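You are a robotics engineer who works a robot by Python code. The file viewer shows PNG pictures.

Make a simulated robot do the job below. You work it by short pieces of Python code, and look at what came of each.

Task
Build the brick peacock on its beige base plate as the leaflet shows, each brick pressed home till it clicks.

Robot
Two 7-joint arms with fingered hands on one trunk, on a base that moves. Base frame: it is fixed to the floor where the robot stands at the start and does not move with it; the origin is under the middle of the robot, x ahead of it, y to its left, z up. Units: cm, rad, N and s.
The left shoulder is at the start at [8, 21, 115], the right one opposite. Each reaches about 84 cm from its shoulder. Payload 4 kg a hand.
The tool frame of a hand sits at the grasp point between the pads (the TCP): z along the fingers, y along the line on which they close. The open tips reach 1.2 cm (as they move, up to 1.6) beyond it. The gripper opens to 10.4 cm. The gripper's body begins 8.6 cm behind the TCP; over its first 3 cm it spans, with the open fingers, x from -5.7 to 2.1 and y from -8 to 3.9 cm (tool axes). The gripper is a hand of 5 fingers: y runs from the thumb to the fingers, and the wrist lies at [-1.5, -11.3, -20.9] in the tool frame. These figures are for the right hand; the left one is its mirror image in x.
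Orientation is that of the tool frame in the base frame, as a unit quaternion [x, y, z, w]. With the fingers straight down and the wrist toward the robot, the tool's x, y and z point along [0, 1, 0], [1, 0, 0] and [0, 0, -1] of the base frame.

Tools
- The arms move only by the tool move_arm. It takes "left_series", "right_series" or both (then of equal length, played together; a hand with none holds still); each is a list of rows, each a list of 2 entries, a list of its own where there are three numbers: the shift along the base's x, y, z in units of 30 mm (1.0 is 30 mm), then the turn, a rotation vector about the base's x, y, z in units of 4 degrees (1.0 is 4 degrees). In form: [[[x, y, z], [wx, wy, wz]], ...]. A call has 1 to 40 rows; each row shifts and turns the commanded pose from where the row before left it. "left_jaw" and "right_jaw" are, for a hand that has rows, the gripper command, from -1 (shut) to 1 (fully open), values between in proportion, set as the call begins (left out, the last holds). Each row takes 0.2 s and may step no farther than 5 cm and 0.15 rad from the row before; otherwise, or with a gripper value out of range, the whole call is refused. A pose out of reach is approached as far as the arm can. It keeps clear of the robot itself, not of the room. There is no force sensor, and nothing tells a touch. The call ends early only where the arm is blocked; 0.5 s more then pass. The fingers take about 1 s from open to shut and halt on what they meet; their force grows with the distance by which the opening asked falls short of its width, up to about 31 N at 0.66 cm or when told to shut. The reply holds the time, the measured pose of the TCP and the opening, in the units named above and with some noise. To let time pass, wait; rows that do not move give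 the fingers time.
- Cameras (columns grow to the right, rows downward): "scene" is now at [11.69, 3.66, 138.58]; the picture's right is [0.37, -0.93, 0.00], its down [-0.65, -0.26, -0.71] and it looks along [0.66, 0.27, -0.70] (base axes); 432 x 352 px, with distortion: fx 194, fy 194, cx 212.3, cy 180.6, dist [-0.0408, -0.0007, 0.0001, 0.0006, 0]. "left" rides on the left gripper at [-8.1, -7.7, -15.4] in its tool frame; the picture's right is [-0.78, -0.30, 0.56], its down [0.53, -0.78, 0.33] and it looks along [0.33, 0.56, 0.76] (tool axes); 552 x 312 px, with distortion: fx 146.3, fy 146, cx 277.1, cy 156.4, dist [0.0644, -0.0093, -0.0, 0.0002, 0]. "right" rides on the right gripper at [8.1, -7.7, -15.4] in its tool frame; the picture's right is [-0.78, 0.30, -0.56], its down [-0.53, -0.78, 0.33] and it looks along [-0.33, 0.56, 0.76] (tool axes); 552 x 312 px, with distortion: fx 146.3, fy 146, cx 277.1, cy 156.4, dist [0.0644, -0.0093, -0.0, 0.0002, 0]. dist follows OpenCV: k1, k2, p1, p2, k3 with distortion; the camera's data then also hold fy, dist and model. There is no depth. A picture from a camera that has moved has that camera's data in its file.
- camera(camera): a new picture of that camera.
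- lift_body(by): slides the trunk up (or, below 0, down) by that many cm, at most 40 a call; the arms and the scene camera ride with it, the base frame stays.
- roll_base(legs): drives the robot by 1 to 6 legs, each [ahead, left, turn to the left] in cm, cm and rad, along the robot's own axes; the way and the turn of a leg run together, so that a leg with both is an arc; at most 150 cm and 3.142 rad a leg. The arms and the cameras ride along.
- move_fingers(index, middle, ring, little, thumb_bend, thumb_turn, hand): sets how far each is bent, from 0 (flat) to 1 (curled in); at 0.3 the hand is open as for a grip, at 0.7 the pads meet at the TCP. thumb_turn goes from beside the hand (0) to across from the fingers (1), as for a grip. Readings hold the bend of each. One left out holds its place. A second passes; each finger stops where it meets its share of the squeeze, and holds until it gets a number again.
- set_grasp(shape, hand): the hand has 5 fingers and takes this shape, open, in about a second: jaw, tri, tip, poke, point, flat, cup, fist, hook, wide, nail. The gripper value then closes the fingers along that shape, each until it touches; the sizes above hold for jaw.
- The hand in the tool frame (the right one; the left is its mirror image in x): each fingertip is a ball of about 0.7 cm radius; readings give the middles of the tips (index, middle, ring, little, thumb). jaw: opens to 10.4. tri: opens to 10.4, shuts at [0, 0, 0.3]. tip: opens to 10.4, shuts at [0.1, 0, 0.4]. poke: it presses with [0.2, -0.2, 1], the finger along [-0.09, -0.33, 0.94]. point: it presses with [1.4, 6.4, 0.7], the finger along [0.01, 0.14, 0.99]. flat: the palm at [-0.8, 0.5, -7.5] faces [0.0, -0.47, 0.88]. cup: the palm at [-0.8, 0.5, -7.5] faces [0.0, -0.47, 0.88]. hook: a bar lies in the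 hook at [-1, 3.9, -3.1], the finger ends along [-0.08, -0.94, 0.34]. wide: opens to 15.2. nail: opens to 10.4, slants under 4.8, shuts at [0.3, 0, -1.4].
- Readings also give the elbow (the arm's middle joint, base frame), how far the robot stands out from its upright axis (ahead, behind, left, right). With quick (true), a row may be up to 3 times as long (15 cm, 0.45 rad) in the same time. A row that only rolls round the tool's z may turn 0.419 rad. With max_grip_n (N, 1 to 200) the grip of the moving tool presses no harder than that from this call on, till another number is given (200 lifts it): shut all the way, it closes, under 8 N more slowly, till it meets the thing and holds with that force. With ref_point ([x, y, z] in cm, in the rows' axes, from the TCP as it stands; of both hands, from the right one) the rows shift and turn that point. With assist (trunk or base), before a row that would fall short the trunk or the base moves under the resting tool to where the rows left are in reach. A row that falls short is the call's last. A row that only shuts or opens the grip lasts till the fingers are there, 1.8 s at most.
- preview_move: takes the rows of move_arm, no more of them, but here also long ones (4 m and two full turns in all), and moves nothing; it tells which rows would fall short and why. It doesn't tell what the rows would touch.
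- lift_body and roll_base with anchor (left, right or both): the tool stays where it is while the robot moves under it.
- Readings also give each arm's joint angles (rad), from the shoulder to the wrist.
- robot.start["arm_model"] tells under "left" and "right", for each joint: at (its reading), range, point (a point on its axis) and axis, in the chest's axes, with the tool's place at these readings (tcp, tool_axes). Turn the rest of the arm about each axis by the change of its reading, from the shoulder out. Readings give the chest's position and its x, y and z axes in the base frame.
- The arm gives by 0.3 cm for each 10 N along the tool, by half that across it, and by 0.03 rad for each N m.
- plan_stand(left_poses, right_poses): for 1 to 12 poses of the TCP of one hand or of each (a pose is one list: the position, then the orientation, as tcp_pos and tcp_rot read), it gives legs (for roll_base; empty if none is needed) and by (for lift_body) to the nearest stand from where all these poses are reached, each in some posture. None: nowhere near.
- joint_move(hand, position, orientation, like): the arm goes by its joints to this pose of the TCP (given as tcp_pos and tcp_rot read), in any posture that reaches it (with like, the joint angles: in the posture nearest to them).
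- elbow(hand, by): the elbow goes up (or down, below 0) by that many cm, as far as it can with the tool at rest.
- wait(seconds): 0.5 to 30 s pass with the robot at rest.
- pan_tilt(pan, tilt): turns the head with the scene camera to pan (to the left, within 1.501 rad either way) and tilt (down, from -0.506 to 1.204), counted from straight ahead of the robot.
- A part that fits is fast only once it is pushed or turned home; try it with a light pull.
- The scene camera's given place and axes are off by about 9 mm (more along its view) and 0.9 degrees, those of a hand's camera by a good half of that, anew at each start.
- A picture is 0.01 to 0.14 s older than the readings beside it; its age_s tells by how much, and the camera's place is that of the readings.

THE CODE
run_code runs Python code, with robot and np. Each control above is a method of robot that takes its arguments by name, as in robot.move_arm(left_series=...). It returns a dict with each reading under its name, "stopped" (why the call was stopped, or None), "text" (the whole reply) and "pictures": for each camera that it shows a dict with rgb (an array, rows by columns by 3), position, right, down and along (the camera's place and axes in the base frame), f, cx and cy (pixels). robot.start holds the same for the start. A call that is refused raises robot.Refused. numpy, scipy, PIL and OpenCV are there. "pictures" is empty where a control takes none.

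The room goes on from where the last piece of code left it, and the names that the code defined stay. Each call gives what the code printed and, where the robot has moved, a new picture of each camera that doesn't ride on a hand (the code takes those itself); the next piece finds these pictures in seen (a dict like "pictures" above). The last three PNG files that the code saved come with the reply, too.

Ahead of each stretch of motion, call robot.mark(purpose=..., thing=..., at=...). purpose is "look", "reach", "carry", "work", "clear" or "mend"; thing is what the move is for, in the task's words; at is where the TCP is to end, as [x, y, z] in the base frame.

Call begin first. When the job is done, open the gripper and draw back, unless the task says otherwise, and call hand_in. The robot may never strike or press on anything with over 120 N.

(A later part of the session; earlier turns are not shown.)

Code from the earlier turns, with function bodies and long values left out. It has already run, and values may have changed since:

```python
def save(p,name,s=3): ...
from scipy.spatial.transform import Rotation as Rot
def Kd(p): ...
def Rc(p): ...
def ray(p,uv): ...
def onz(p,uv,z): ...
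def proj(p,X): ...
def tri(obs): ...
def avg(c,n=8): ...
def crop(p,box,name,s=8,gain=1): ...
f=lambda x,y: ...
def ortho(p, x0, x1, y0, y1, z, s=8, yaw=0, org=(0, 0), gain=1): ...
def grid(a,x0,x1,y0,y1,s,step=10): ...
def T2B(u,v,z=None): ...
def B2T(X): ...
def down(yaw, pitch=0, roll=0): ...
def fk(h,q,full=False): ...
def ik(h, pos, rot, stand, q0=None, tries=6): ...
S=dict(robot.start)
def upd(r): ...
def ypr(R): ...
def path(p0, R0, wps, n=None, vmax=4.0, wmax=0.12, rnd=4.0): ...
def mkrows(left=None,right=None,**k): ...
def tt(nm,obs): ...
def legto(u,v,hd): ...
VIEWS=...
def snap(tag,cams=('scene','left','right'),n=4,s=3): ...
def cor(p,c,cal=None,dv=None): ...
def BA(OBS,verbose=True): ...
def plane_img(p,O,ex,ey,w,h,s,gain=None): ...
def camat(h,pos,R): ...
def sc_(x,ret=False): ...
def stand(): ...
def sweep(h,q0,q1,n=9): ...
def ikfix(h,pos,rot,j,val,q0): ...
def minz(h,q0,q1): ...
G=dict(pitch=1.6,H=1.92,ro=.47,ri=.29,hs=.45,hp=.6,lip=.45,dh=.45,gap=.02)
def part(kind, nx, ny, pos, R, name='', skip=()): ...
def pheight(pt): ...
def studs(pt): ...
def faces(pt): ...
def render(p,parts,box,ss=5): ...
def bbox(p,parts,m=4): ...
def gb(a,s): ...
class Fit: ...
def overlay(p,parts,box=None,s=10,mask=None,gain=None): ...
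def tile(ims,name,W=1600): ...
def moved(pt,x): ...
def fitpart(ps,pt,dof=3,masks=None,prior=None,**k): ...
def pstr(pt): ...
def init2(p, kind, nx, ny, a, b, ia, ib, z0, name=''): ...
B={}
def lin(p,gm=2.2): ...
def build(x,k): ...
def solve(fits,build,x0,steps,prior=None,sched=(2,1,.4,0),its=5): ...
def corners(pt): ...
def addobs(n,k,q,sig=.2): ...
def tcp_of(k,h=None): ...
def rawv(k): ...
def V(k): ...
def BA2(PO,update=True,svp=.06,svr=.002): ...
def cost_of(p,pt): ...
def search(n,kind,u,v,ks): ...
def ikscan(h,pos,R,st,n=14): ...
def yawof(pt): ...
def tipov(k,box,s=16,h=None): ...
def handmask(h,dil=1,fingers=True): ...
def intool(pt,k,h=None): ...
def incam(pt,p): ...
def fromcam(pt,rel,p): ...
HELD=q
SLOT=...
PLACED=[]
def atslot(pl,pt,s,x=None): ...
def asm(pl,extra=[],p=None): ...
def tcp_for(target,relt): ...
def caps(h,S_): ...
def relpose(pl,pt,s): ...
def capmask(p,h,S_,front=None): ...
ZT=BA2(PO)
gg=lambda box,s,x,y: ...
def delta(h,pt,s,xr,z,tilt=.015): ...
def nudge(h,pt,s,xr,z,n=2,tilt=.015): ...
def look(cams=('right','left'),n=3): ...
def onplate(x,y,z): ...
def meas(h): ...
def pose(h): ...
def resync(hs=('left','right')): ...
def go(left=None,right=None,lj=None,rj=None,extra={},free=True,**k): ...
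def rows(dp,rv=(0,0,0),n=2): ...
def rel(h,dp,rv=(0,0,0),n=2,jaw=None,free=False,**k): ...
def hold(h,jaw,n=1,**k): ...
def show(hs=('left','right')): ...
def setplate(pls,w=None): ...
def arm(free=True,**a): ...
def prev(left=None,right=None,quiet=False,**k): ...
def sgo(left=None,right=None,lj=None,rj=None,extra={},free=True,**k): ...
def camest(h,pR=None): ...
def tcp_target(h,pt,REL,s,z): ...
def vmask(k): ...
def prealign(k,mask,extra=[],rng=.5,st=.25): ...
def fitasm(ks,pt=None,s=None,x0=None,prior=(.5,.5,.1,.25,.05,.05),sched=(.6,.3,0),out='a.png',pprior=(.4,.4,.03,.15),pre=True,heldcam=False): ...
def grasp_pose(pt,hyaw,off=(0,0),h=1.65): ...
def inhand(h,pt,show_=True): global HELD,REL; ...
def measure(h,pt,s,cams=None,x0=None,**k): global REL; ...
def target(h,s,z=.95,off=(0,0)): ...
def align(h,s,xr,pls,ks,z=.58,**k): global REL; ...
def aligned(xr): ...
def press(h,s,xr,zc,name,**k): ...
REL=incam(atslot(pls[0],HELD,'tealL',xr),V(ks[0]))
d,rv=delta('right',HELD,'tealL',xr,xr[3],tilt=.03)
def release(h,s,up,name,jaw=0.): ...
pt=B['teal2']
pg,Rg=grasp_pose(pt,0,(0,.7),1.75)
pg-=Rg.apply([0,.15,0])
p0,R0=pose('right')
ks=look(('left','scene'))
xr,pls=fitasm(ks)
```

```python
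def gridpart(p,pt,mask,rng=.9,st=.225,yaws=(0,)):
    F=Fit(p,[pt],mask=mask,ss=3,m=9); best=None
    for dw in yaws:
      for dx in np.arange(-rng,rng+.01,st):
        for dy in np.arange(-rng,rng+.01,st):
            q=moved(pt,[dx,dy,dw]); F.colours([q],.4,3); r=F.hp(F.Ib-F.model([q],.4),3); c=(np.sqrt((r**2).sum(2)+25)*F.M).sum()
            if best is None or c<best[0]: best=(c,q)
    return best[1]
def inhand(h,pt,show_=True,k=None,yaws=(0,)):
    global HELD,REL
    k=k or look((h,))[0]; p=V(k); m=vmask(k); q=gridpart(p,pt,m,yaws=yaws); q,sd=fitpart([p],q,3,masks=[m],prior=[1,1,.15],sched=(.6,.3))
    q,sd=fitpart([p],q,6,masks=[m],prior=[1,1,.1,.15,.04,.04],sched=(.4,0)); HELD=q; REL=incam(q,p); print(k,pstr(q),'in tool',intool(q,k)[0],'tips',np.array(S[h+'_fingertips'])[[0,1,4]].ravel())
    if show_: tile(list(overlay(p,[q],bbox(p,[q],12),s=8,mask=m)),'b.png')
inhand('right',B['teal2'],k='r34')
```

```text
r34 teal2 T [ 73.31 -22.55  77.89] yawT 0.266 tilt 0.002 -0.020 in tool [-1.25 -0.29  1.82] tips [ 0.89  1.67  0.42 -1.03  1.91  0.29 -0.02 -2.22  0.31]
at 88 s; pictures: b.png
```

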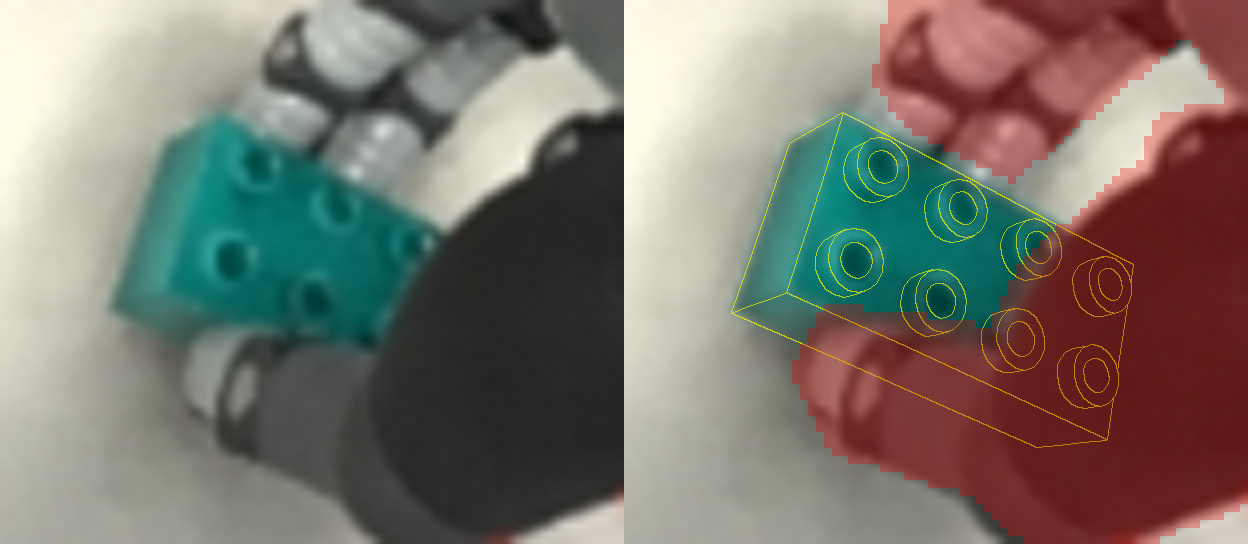

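```python
ph,Rh=target('right','tealR',1.5,(0,-.45)); p0,R0=pose('right')
robot.mark(purpose='carry',thing='second teal 2x4 brick',at=list(ph-[0,0,1.5]))
sgo(right=[(p0+[0,0,6],R0),(T2B(68,-11,88),Rh),(ph+[0,0,3.5],Rh),(ph,Rh)],rnd=1.6,vmax=3.5)
xr,pls,ks=measure('right',HELD,'tealR')
```

```text
right read-cmd T [ 0.01  0.07 -0.19] [0.001, 0.007, 0.0] w 2.08
r36 plate T [62.13  6.61 77.74] yawT 0.102 tilt 0.000 0.000 res 13.1
l36 plate T [62.22  6.92 77.8 ] yawT 0.100 tilt 0.000 0.000 res 9.8
rel: x,y,z [ 0.19 -0.02  1.31] yaw,rx,ry [0.004, -0.009, 0.001] sd [0.018, 0.024, 0.021, 0.004, 0.006, 0.008]
in-hand shift [-0.04 -0.02  0.11] [0.012, -0.005, 0.004]
at 91 s; pictures: scene, a.png
```

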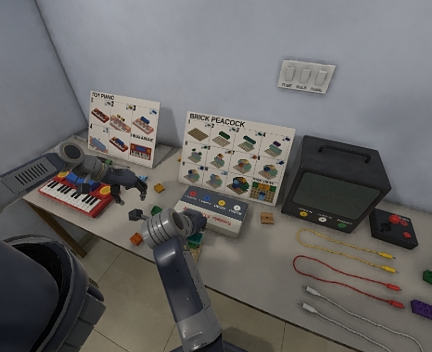

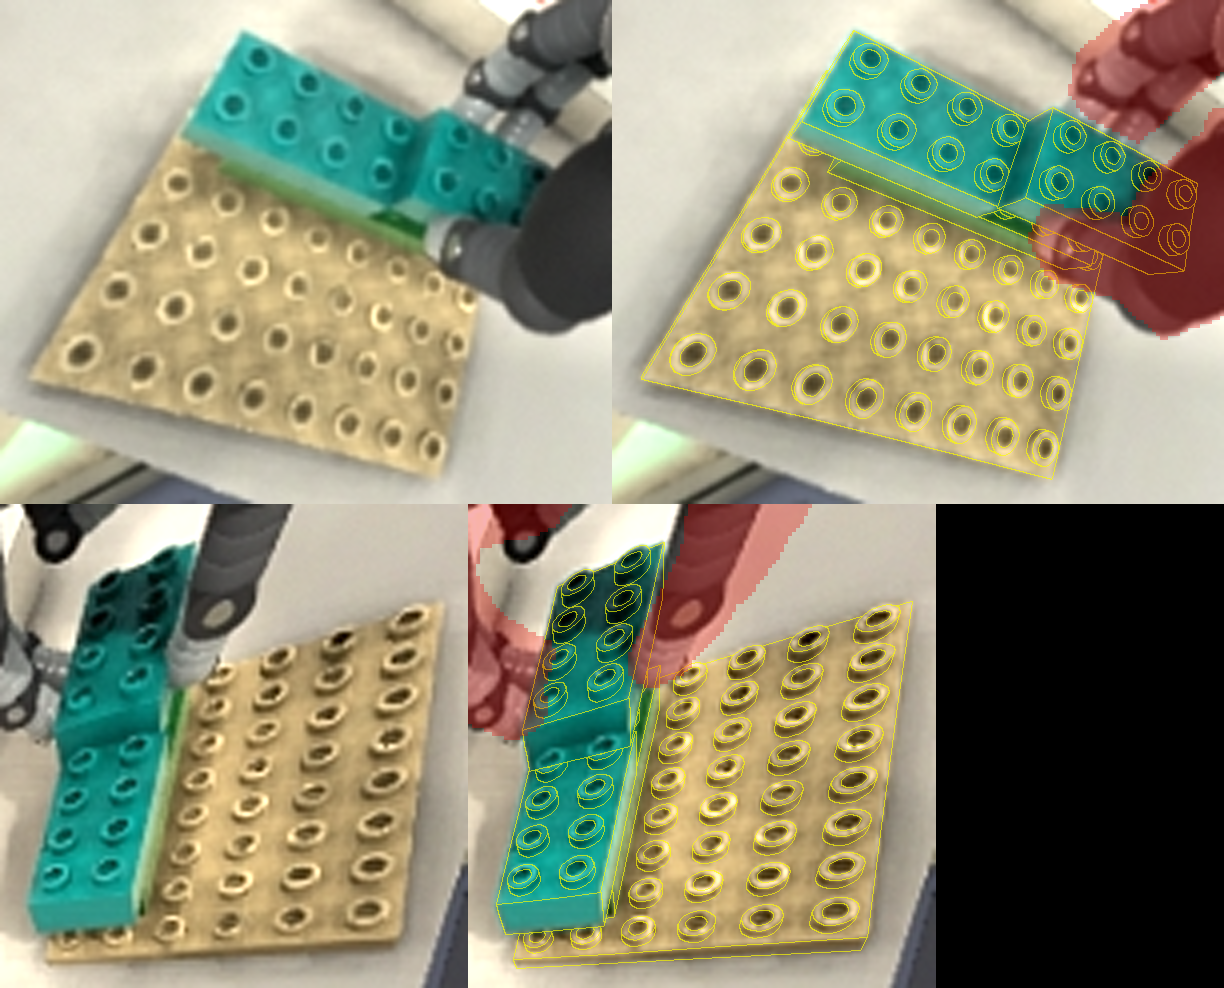

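```python
def asm(pl,extra=[],p=None):
    it=[(atslot(pl,pt,s),SLOT[s][2]) for pt,s in PLACED]+[(e,int(l)) for e,l in extra]; Ri=pl['R'].inv(); c=Ri.apply(p['position']-pl['pos']) if p is not None else np.array([-20,0,0])
    def key(a):
        l=Ri.apply(a[0]['pos']-pl['pos']); return (int((l[0]>.8)==(c[0]>.8)),a[1],-abs(l[1]-c[1]))
    return [pl]+[a[0] for a in sorted(it,key=key)]
PLH={}
def measure(h,pt,s,cams=None,x0=None,**k):
    ks=look(cams or (h,'left' if h=='right' else 'right')); hc=x0 is None
    if hc: x0=relpose(B['plate'],fromcam(pt,REL,V(ks[0])),s)
    xr,pls=fitasm(ks,pt,s,x0,heldcam=hc,**k); c=incam(atslot(pls[0],pt,s,xr),V(ks[0])); print('in-hand shift',c[0]-REL[0],np.round((c[1]*REL[1].inv()).as_rotvec(),3).tolist())
    setplate(pls)
    for k_,q in zip(ks,pls): PLH[VIEWS[k_][0]]=q['pos']-B['plate']['pos']
    return xr,pls,ks
def target(h,s,z=1.5,off=(0,0)):
    p,R=pose(h); cur=fromcam(HELD,REL,camest(h)); t=atslot(B['plate'],HELD,s,[off[0],off[1],0,z,0,0])
    Rh=Rot.from_euler('z',yawof(t)-yawof(cur))*R; ph=t['pos']+PLH.get(h,np.zeros(3))*[1,1,0]-Rh.apply(R.inv().apply(cur['pos']-p)); return ph,Rh
def step(h,s,xr,pls,ks,z,up=0,tilt=.015,**k):
    # sideways first, then straight down
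    global REL
    REL=incam(atslot(pls[0],HELD,s,xr),V(ks[0])); d,rv=delta(h,HELD,s,xr,z,tilt); dz=d[2]; d[2]=0
    R_=(rows([0,0,up],n=2) if up else [])+rows(d+[0,0,(dz-up)*.15],rv,1)+rows([0,0,(dz-up)*.85],n=2)
    arm(False,**{h+'_series':R_}); return measure(h,HELD,s,**k)
xr,pls=fitasm(ks,HELD,'tealR',xr,pre=True,out=None)
xr,pls,ks=step('right','tealR',xr,pls,ks,.62,out=None)
```

```text
r36 plate T [62.13  6.61 77.74] yawT 0.102 tilt 0.000 0.000 res 13.1
l36 plate T [62.22  6.92 77.79] yawT 0.100 tilt 0.000 0.000 res 9.7
rel: x,y,z [ 0.2  -0.05  1.29] yaw,rx,ry [0.001, -0.014, 0.003] sd [0.017, 0.025, 0.021, 0.005, 0.006, 0.008]
   right read-cmd T [-0.06  0.02 -0.16] [0.0, 0.005, 0.001] w 2.0
r37 plate T [62.16  6.65 77.61] yawT 0.104 tilt 0.000 0.000 res 12.4
l37 plate T [62.2   6.93 77.85] yawT 0.101 tilt 0.000 0.000 res 10.3
rel: x,y,z [ 0.06 -0.15  0.72] yaw,rx,ry [0.089, 0.007, 0.015] sd [0.015, 0.023, 0.021, 0.003, 0.006, 0.007]
in-hand shift [ 0.   -0.08  0.13] [0.043, -0.052, -0.062]
at 92 s; pictures: scene
```

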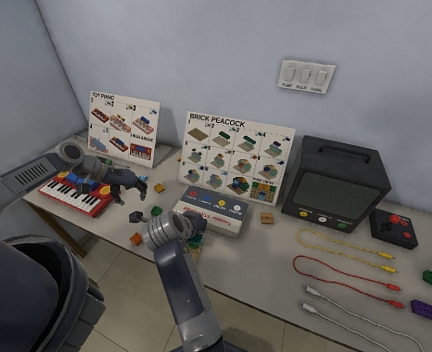

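```python
ims=[]
for k,bx in[('r36',(235,140,310,215)),('r37',(235,140,310,215)),('l36',(315,35,385,110)),('l37',(315,35,385,110))]:
    p=V(k); pl_=pls[0 if k[0]=='r' else 1]; a,b=overlay(p,asm(pl_,[(atslot(pl_,HELD,'tealR',xr),1)],p),bx,s=7); ims+=[a]+([b] if k[-1]=='7' else [])
tile(ims,'a.png'); print(VIEWS['r36'][1]['S']['right_fingertips'],S['right_fingertips'])
```

```text
[[0.89, 1.67, 0.42], [-1.03, 1.91, 0.29], [-2.39, -0.4, -6.67], [-3.64, -0.64, -7.09], [-0.02, -2.22, 0.31]] [[1.06, 1.61, 0.42], [-0.79, 1.89, 0.44], [-2.39, -0.4, -6.67], [-3.64, -0.64, -7.09], [-0.16, -2.2, 0.24]]
at 92 s; pictures: a.png
```

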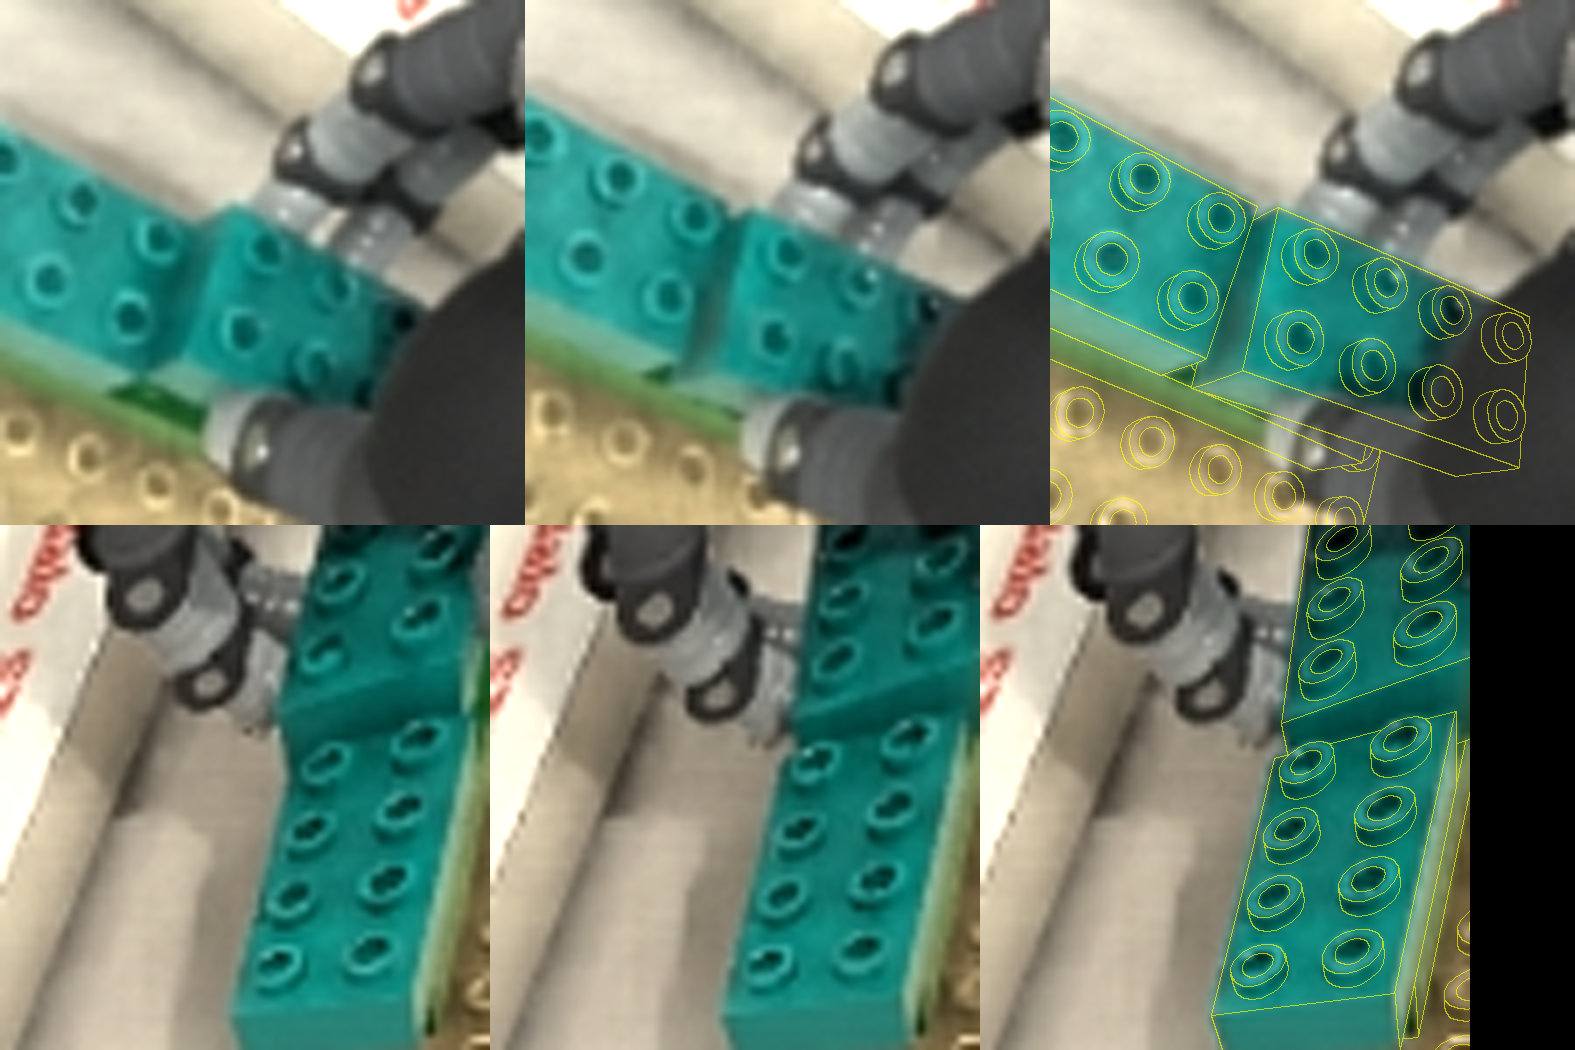

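```python
xr,pls,ks=step('right','tealR',xr,pls,ks,.55,up=.3,out=None,tilt=.02)
```

```text
right read-cmd T [-0.16  0.    0.12] [0.001, -0.003, -0.003] w 2.02
r38 plate T [62.09  6.85 77.71] yawT 0.112 tilt 0.000 0.000 res 12.5
l38 plate T [62.24  7.15 77.82] yawT 0.108 tilt 0.000 0.000 res 10.2
rel: x,y,z [-0.19 -0.06  0.81] yaw,rx,ry [-0.063, 0.013, 0.015] sd [0.019, 0.024, 0.021, 0.004, 0.005, 0.008]
in-hand shift [-0.12  0.   -0.15] [-0.032, 0.009, 0.039]
at 93 s; pictures: scene
```

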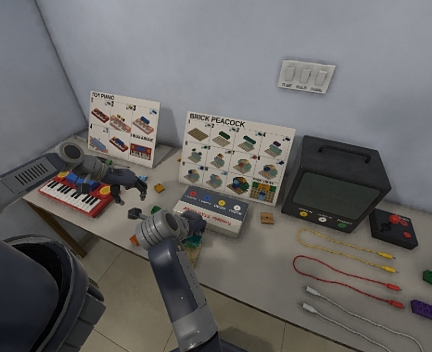

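```python
print(S['right_fingertips'],S['right_bend'])
REL=incam(atslot(pls[0],HELD,'tealR',xr),V(ks[0]))
upd(robot.wait(seconds=1.0)); print(S['right_fingertips'],S['right_bend'])
xr,pls,ks=measure('right',HELD,'tealR')
ims=[]
for k,bx in[(ks[0],(235,140,310,215)),(ks[1],(315,35,385,110))]:
    p=V(k); pl_=pls[0 if k[0]=='r' else 1]; ims+=list(overlay(p,asm(pl_,[(atslot(pl_,HELD,'tealR',xr),1)],p),bx,s=9))
tile(ims,'a.png')
```

```text
[[1.06, 1.61, 0.42], [-0.82, 1.86, 0.45], [-2.39, -0.4, -6.67], [-3.64, -0.64, -7.09], [0.04, -2.19, 0.34]] [0.62, 0.61, 1.0, 1.0, 0.58, 1.0]
[[1.06, 1.61, 0.42], [-0.82, 1.86, 0.45], [-2.39, -0.4, -6.67], [-3.64, -0.64, -7.09], [0.04, -2.19, 0.34]] [0.62, 0.61, 1.0, 1.0, 0.58, 1.0]
r39 plate T [62.09  6.85 77.7 ] yawT 0.111 tilt 0.000 0.000 res 13.1
l39 plate T [62.24  7.17 77.85] yawT 0.108 tilt 0.000 0.000 res 9.8
rel: x,y,z [-0.18 -0.06  0.79] yaw,rx,ry [-0.061, 0.013, 0.01] sd [0.017, 0.025, 0.021, 0.004, 0.005, 0.008]
in-hand shift [-0.   -0.    0.03] [0.005, 0.002, 0.002]
at 94 s; pictures: scene, a.png
```

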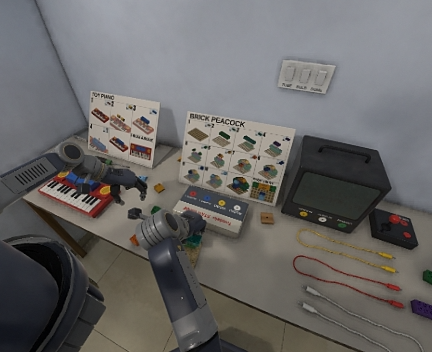

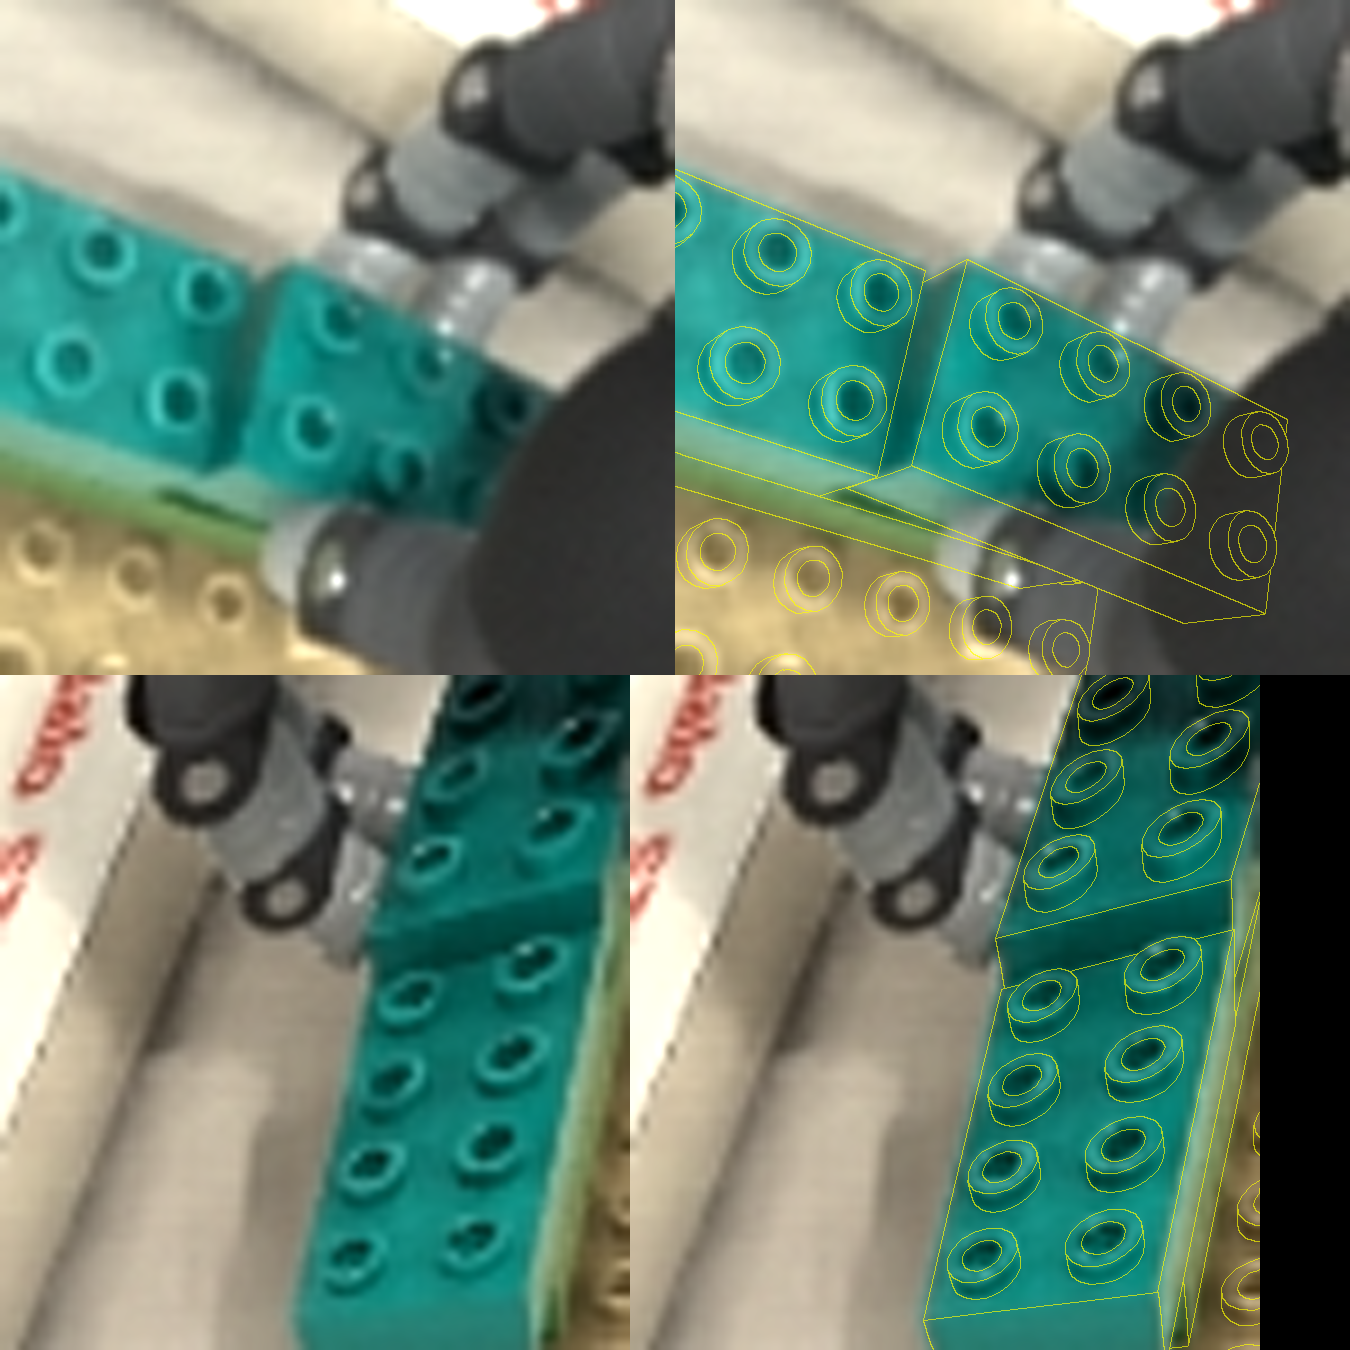

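```python
xg=xr+[0,.04,0,0,0,0]
REL=incam(atslot(pls[0],HELD,'tealR',xr),V(ks[0])); d,rv=delta('right',HELD,'tealR',xg,.56,.02); dz=d[2]; d[2]=0
arm(False,right_series=rows(d,rv,3)+rows([0,0,dz],n=2)); print(np.array(S['right_fingertips'])[[0,1,4]].ravel())
xr,pls,ks=measure('right',HELD,'tealR',out=None)
```

```text
right read-cmd T [-0.01  0.15  0.27] [-0.003, -0.005, -0.004] w 1.89
[ 1.16  1.66  0.37 -0.89  1.71  0.22  0.4  -2.31  0.3 ]
r40 plate T [62.08  7.25 77.79] yawT 0.134 tilt 0.000 0.000 res 12.3
l40 plate T [62.16  7.47 77.84] yawT 0.133 tilt 0.000 0.000 res 10.2
rel: x,y,z [ 0.06 -0.22  0.45] yaw,rx,ry [-0.036, 0.016, -0.016] sd [0.02, 0.025, 0.021, 0.004, 0.006, 0.009]
in-hand shift [-0.2  -0.05 -0.03] [0.013, 0.009, 0.02]
at 96 s; pictures: scene
```

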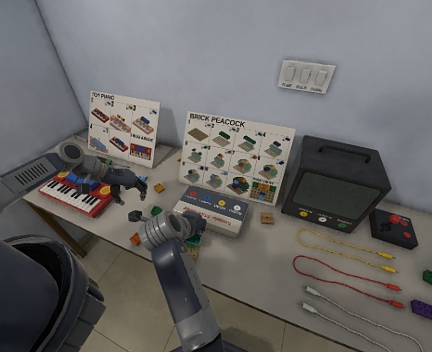

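```python
robot.mark(purpose='mend',thing='second teal 2x4 brick, re-seated on its studs',at=list(pose('right')[0]))
REL=incam(atslot(pls[0],HELD,'tealR',xr),V(ks[0]))
arm(False,right_series=rows([0,0,.55],n=2)+rows([0,0,0],n=2)+rows([0,0,-.2],n=1),max_grip_n=14); print(np.array(S['right_fingertips'])[[0,1,4]].ravel())
xr,pls,ks=measure('right',HELD,'tealR')
```

```text
right read-cmd T [0.05 0.06 0.23] [-0.003, -0.005, -0.004] w 2.33
[ 0.82  1.61  0.51 -0.85  1.68  0.3   0.12 -2.27  0.28]
r41 plate T [62.09  7.24 77.72] yawT 0.136 tilt 0.000 0.000 res 13.2
l41 plate T [62.15  7.48 77.84] yawT 0.133 tilt 0.000 0.000 res 9.9
rel: x,y,z [-0.07 -0.57  0.87] yaw,rx,ry [-0.101, 0.01, 0.015] sd [0.02, 0.024, 0.02, 0.004, 0.005, 0.009]
in-hand shift [0.2  0.2  0.02] [-0.061, 0.012, 0.033]
at 97 s; pictures: scene, a.png
```

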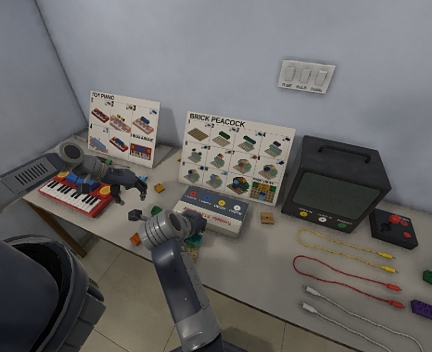

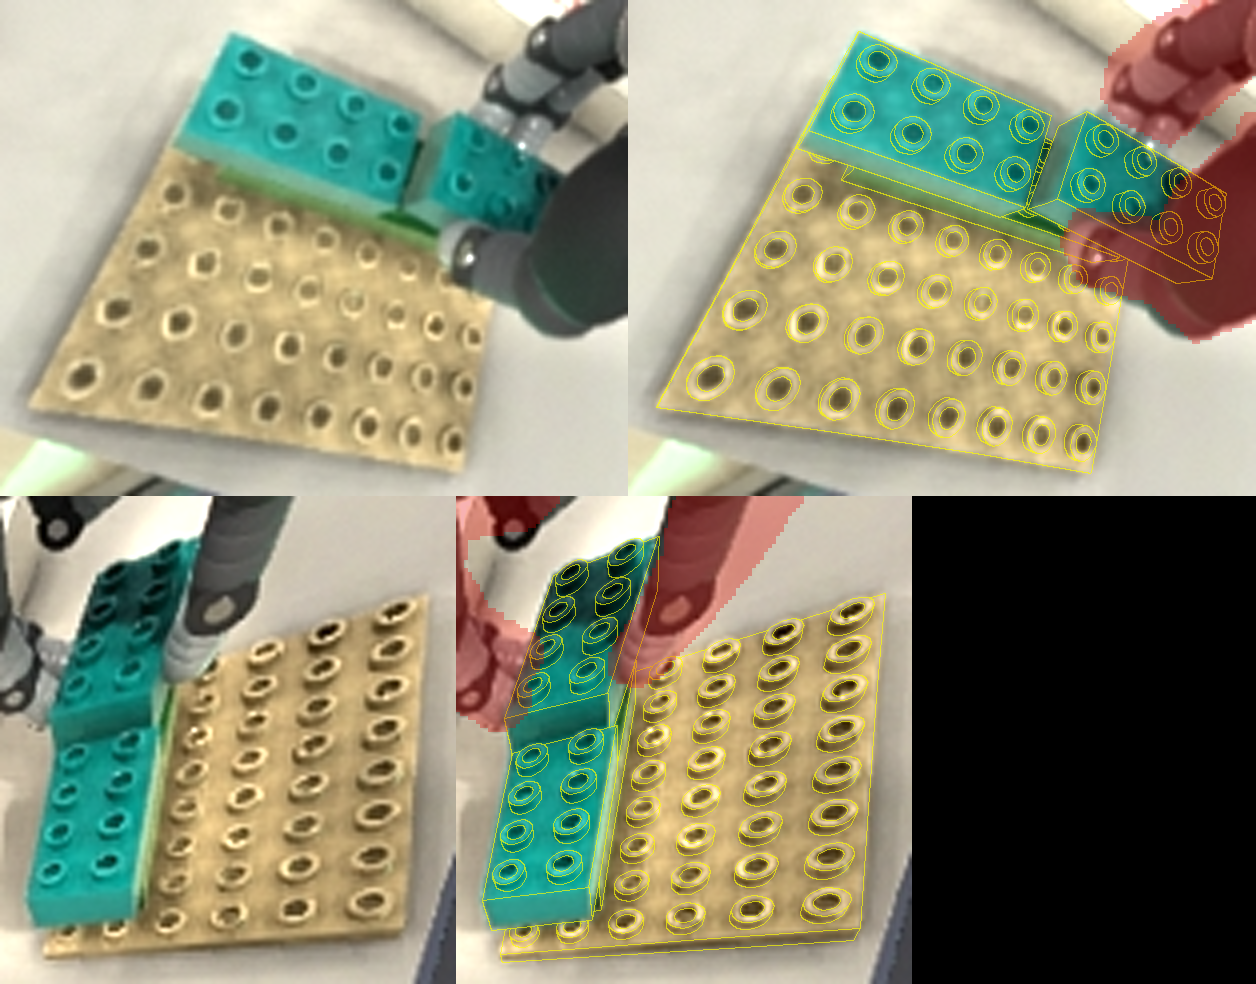

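```python
xr,pls,ks=step('right','tealR',xr+[0,.06,0,0,0,0],pls,ks,.58,out=None,tilt=.02); print(np.array(S['right_fingertips'])[[0,1,4]].ravel())
```

```text
right read-cmd T [-0.07  0.02  0.1 ] [-0.002, -0.002, -0.005] w 2.36
r42 plate T [62.09  7.21 77.69] yawT 0.135 tilt 0.000 0.000 res 12.4
l42 plate T [62.15  7.49 77.85] yawT 0.133 tilt 0.000 0.000 res 10.4
rel: x,y,z [-0.12 -0.06  0.6 ] yaw,rx,ry [-0.009, 0.004, 0.021] sd [0.018, 0.024, 0.021, 0.003, 0.005, 0.008]
in-hand shift [ 0.06  0.02 -0.01] [-0.008, 0.005, 0.003]
[ 0.82  1.61  0.51 -0.85  1.68  0.3   0.12 -2.27  0.28]
at 98 s; pictures: scene
```

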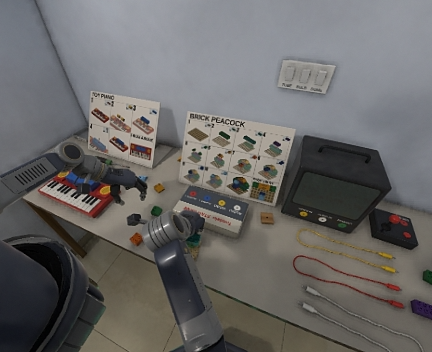

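```python
xr,pls,ks=step('right','tealR',xr,pls,ks,.2,up=.25,out=None,tilt=.03); print(np.array(S['right_fingertips'])[[0,1,4]].ravel())
```

```text
right read-cmd T [ 0.01 -0.    0.29] [-0.003, -0.001, 0.002] w 2.38
r43 plate T [62.09  6.98 77.7 ] yawT 0.168 tilt 0.000 0.000 res 12.6
l43 plate T [62.14  7.35 77.82] yawT 0.165 tilt 0.000 0.000 res 10.5
rel: x,y,z [-0.01 -0.    0.33] yaw,rx,ry [-0.007, -0.006, 0.028] sd [0.016, 0.027, 0.023, 0.004, 0.006, 0.008]
in-hand shift [0.1  0.03 0.01] [0.003, -0.002, -0.021]
[ 0.7   1.63  0.52 -0.85  1.68  0.3   0.05 -2.36  0.35]
at 99 s; pictures: scene
```

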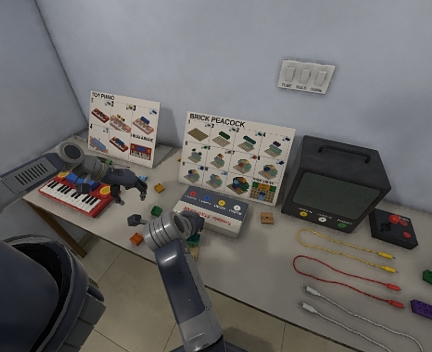

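```python
def home(h,s,name,dz,**k):
    robot.mark(purpose='work',thing=name+', pressed home',at=list(pose(h)[0]-[0,0,.3]))
    n=int(np.ceil((dz-.3)/.3))
    arm(False,**{h+'_series':rows([0,0,-.3],n=2)+rows([0,0,-dz+.3],n=n)},max_grip_n=200)
    return measure(h,HELD,s,x0=np.array([0,0,0,.12,0,0]),**k)
xr,pls,ks=home('right','tealR','second teal 2x4 brick',1.3)
```

```text
right read-cmd T [0.   0.05 1.16] [0.002, -0.01, 0.005] w 2.09
r44 plate T [62.21  6.85 77.66] yawT 0.136 tilt 0.000 0.000 res 12.6
l44 plate T [62.2   7.13 77.77] yawT 0.133 tilt 0.000 0.000 res 10.0
rel: x,y,z [0.02 0.   0.06] yaw,rx,ry [-0.002, -0.021, -0.001] sd [0.02, 0.027, 0.025, 0.005, 0.006, 0.01]
in-hand shift [0.46 0.2  0.02] [-0.002, 0.034, -0.001]
at 101 s; pictures: scene, a.png
```

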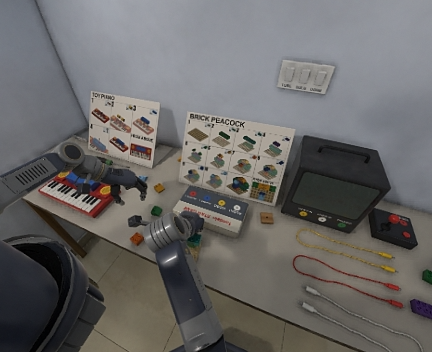

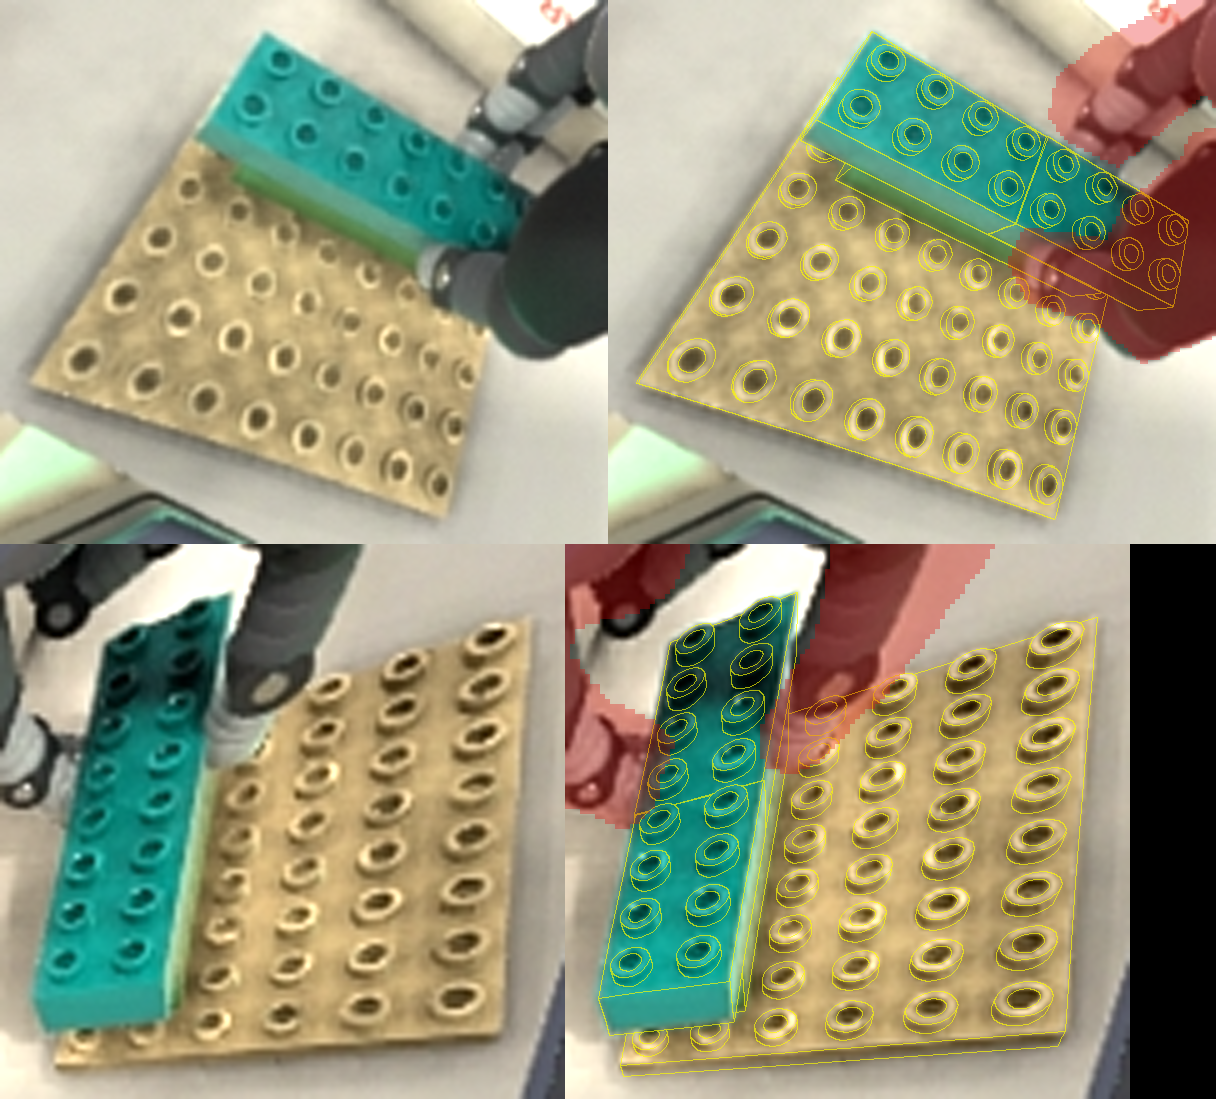

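```python
robot.mark(purpose='clear',thing='second teal 2x4 brick',at=list(pose('right')[0]+[0,0,5]))
rel('right',[0,0,.9],n=2); hold('right',0.)
rel('right',[0,0,4.5],n=3,free=True)
ks=look(); xr,pls=fitasm(ks,HELD,'tealR',np.array([0,0,0,.1,0,0])); setplate(pls)
```

```text
right read-cmd T [0.06 0.04 0.41] [0.001, -0.003, 0.005] w 2.06
   right read-cmd T [ 0.19 -0.02  0.16] [-0.002, 0.001, 0.002] w 5.21
   right read-cmd T [0.01 0.17 0.43] [-0.002, 0.001, 0.002] w 5.21
r45 plate T [62.01  6.54 77.84] yawT 0.214 tilt 0.000 0.000 res 13.1
l45 plate T [62.05  6.93 77.66] yawT 0.213 tilt 0.000 0.000 res 10.4
rel: x,y,z [-0.04  0.03  0.09] yaw,rx,ry [-0.009, -0.02, 0.01] sd [0.014, 0.02, 0.018, 0.003, 0.006, 0.007]
at 104 s; pictures: scene, a.png
```

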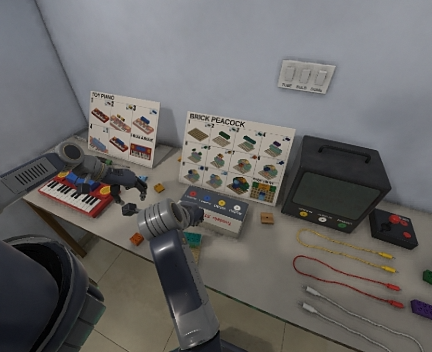

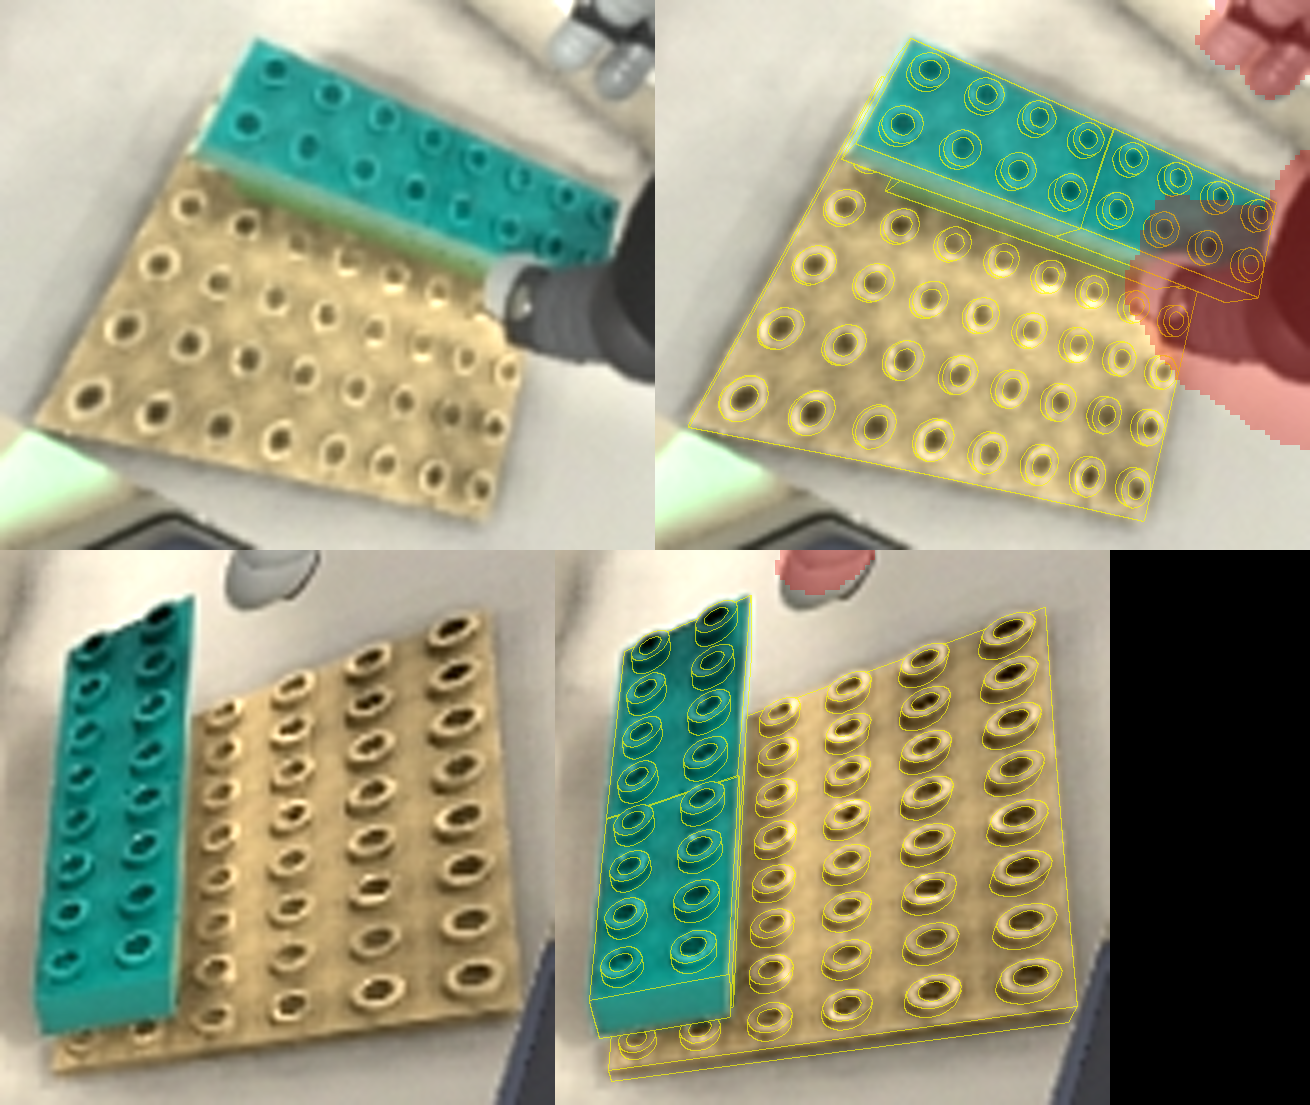

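```python
def seated(ks,pt,s,out=None):
    return fitasm(ks,pt,s,np.array([0,0,0,.05,0,0]),prior=(.003,.003,.0005,.3,.05,.05),pre=False,out=out,sched=(.3,0))
_=seated(ks,HELD,'tealR'); _=seated(ks[:1],HELD,'tealR'); _=seated(ks[1:],HELD,'tealR')
```

```text
r45 plate T [62.02  6.54 77.85] yawT 0.214 tilt 0.000 0.000 res 13.2
l45 plate T [62.03  6.87 77.84] yawT 0.213 tilt 0.000 0.000 res 13.6
rel: x,y,z [ 0.    0.   -0.13] yaw,rx,ry [-0.0, -0.025, 0.014] sd [0.003, 0.003, 0.018, 0.0, 0.006, 0.005]
r45 plate T [62.02  6.54 77.83] yawT 0.214 tilt 0.000 0.000 res 13.0
rel: x,y,z [-0.   -0.    0.07] yaw,rx,ry [-0.0, -0.016, 0.001] sd [0.003, 0.003, 0.044, 0.0, 0.009, 0.01]
l45 plate T [62.04  6.86 77.84] yawT 0.213 tilt 0.000 0.000 res 13.5
rel: x,y,z [ 0.    0.   -0.15] yaw,rx,ry [-0.0, -0.027, 0.01] sd [0.003, 0.003, 0.02, 0.0, 0.007, 0.005]
at 104 s; pictures: none, as the robot has not moved
```

```python
def seated(ks,pls,idx=None,tilt=True):
    # heights and tilts of placed bricks, sideways position fixed by the studs
    idx=list(range(len(PLACED))) if idx is None else idx; ps=[V(k) for k in ks]; n=len(ks); ms=[vmask(k) for k in ks]; keep=list(PLACED); m=3 if tilt else 1
    def build(x,k):
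        P_=moved(pls[k],x[6*k:6*k+6]); ex=[]
        for j,i in enumerate(idx):
            y=np.r_[x[6*n+m*j:6*n+m*j+m],0,0][:3]; ex.append((atslot(P_,keep[i][0],keep[i][1],[0,0,0,y[0],y[1],y[2]]),SLOT[keep[i][1]][2]))
        PLACED[:]=[a for i,a in enumerate(keep) if i not in idx]; o=asm(P_,ex,ps[k]); PLACED[:]=keep; return o
    X0=np.zeros(6*n+m*len(idx)); fits=[Fit(ps[k],build(X0,k),mask=ms[k],ss=5) for k in range(n)]
    x,sd=solve(fits,build,X0,[.04,.04,.008,.05,.008,.008]*n+[.05,.02,.02][:m]*len(idx),prior=[.3,.3,.02,.2,.004,.004]*n+[.3,.05,.05][:m]*len(idx),sched=(.3,0),its=5)
    print('res',[round(float(F.sc),1) for F in fits])
    for j,i in enumerate(idx): print('  ',keep[i][1],np.round(x[6*n+m*j:6*n+m*j+m],3).tolist(),'sd',np.round(sd[6*n+m*j:6*n+m*j+m],3).tolist())
    return x
PLACED.append((dict(HELD),'tealR'))
_=seated(ks,pls,[1,2])
```

```text
res [13.1, 10.3]
   tealL [0.01, 0.005, 0.008] sd [0.016, 0.004, 0.004]
   tealR [0.08, -0.021, -0.0] sd [0.016, 0.005, 0.004]
at 104 s; pictures: none, as the robot has not moved
```

```python
def toppress(h,x,y,ztop,F,name,yaw=0,pl=None):
    pl=pl or B['plate']; Rp=down(yawof(pl)+yaw); c=pl['pos']+pl['R'].apply([x,y,0]); c[2]=ZT+ztop+1.0
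    robot.mark(purpose='work',thing=name+', pressed home',at=list(c))
    sgo(**{h:[(c+[0,0,1.3],Rp)],h[0]+'j':-1},vmax=1.0,extra=dict(max_grip_n=20)); print(np.array(S[h+'_fingertips'])[[0,1,4]].ravel())
    dz=1.3+F*.03+.2; rel(h,[0,0,-dz],n=int(dz/.4)+1); return dz
dz=toppress('right',3.2,-4.0,G['hp']+2*G['H'],42,'second teal 2x4 brick',pl=pls[0]); show(('right',))
robot.mark(purpose='clear',thing='second teal 2x4 brick',at=list(pose('right')[0]+[0,0,6]))
rel('right',[0,0,dz+.5],n=3); rel('right',[0,0,3],n=3,jaw=0.,free=True)
ks=look(); _,pls=fitasm(ks); setplate(pls); _=seated(ks,pls,[1,2])
```

```text
right read-cmd T [ 0.14  0.08 -0.02] [0.001, -0.001, -0.006] w 1.86
[ 0.79  1.56  0.35 -0.88  1.59  0.42 -0.05 -1.77  0.31]
   right read-cmd T [-0.32  0.24  1.93] [0.016, -0.014, 0.006] w 0.01
right T [65.72  3.57 83.83] yprT [0.218, 0.018, 0.013] w 0.01 q [-1.52  0.72  0.7   1.41 -0.8  -1.38  0.53] elbT [ 34.66 -18.85  91.58]
t 107.9 baseT [ 26.85 -16.72] 0.326 chest z 114.95
   right read-cmd T [-0.07 -0.11  0.1 ] [0.001, -0.001, 0.002] w 0.01
   right read-cmd T [-0.03 -0.24  0.25] [-0.0, 0.001, -0.001] w 5.02
r46 plate T [61.64  6.05 78.23] yawT 0.261 tilt 0.000 0.000 res 7.6
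l46 plate T [62.12  6.8  78.07] yawT 0.224 tilt 0.000 0.000 res 6.7
res [7.5, 6.8]
   tealL [0.075, 0.011, -0.02] sd [0.074, 0.009, 0.01]
   tealR [0.069, -0.004, 0.011] sd [0.069, 0.009, 0.011]
at 110 s; pictures: scene, a.png
```

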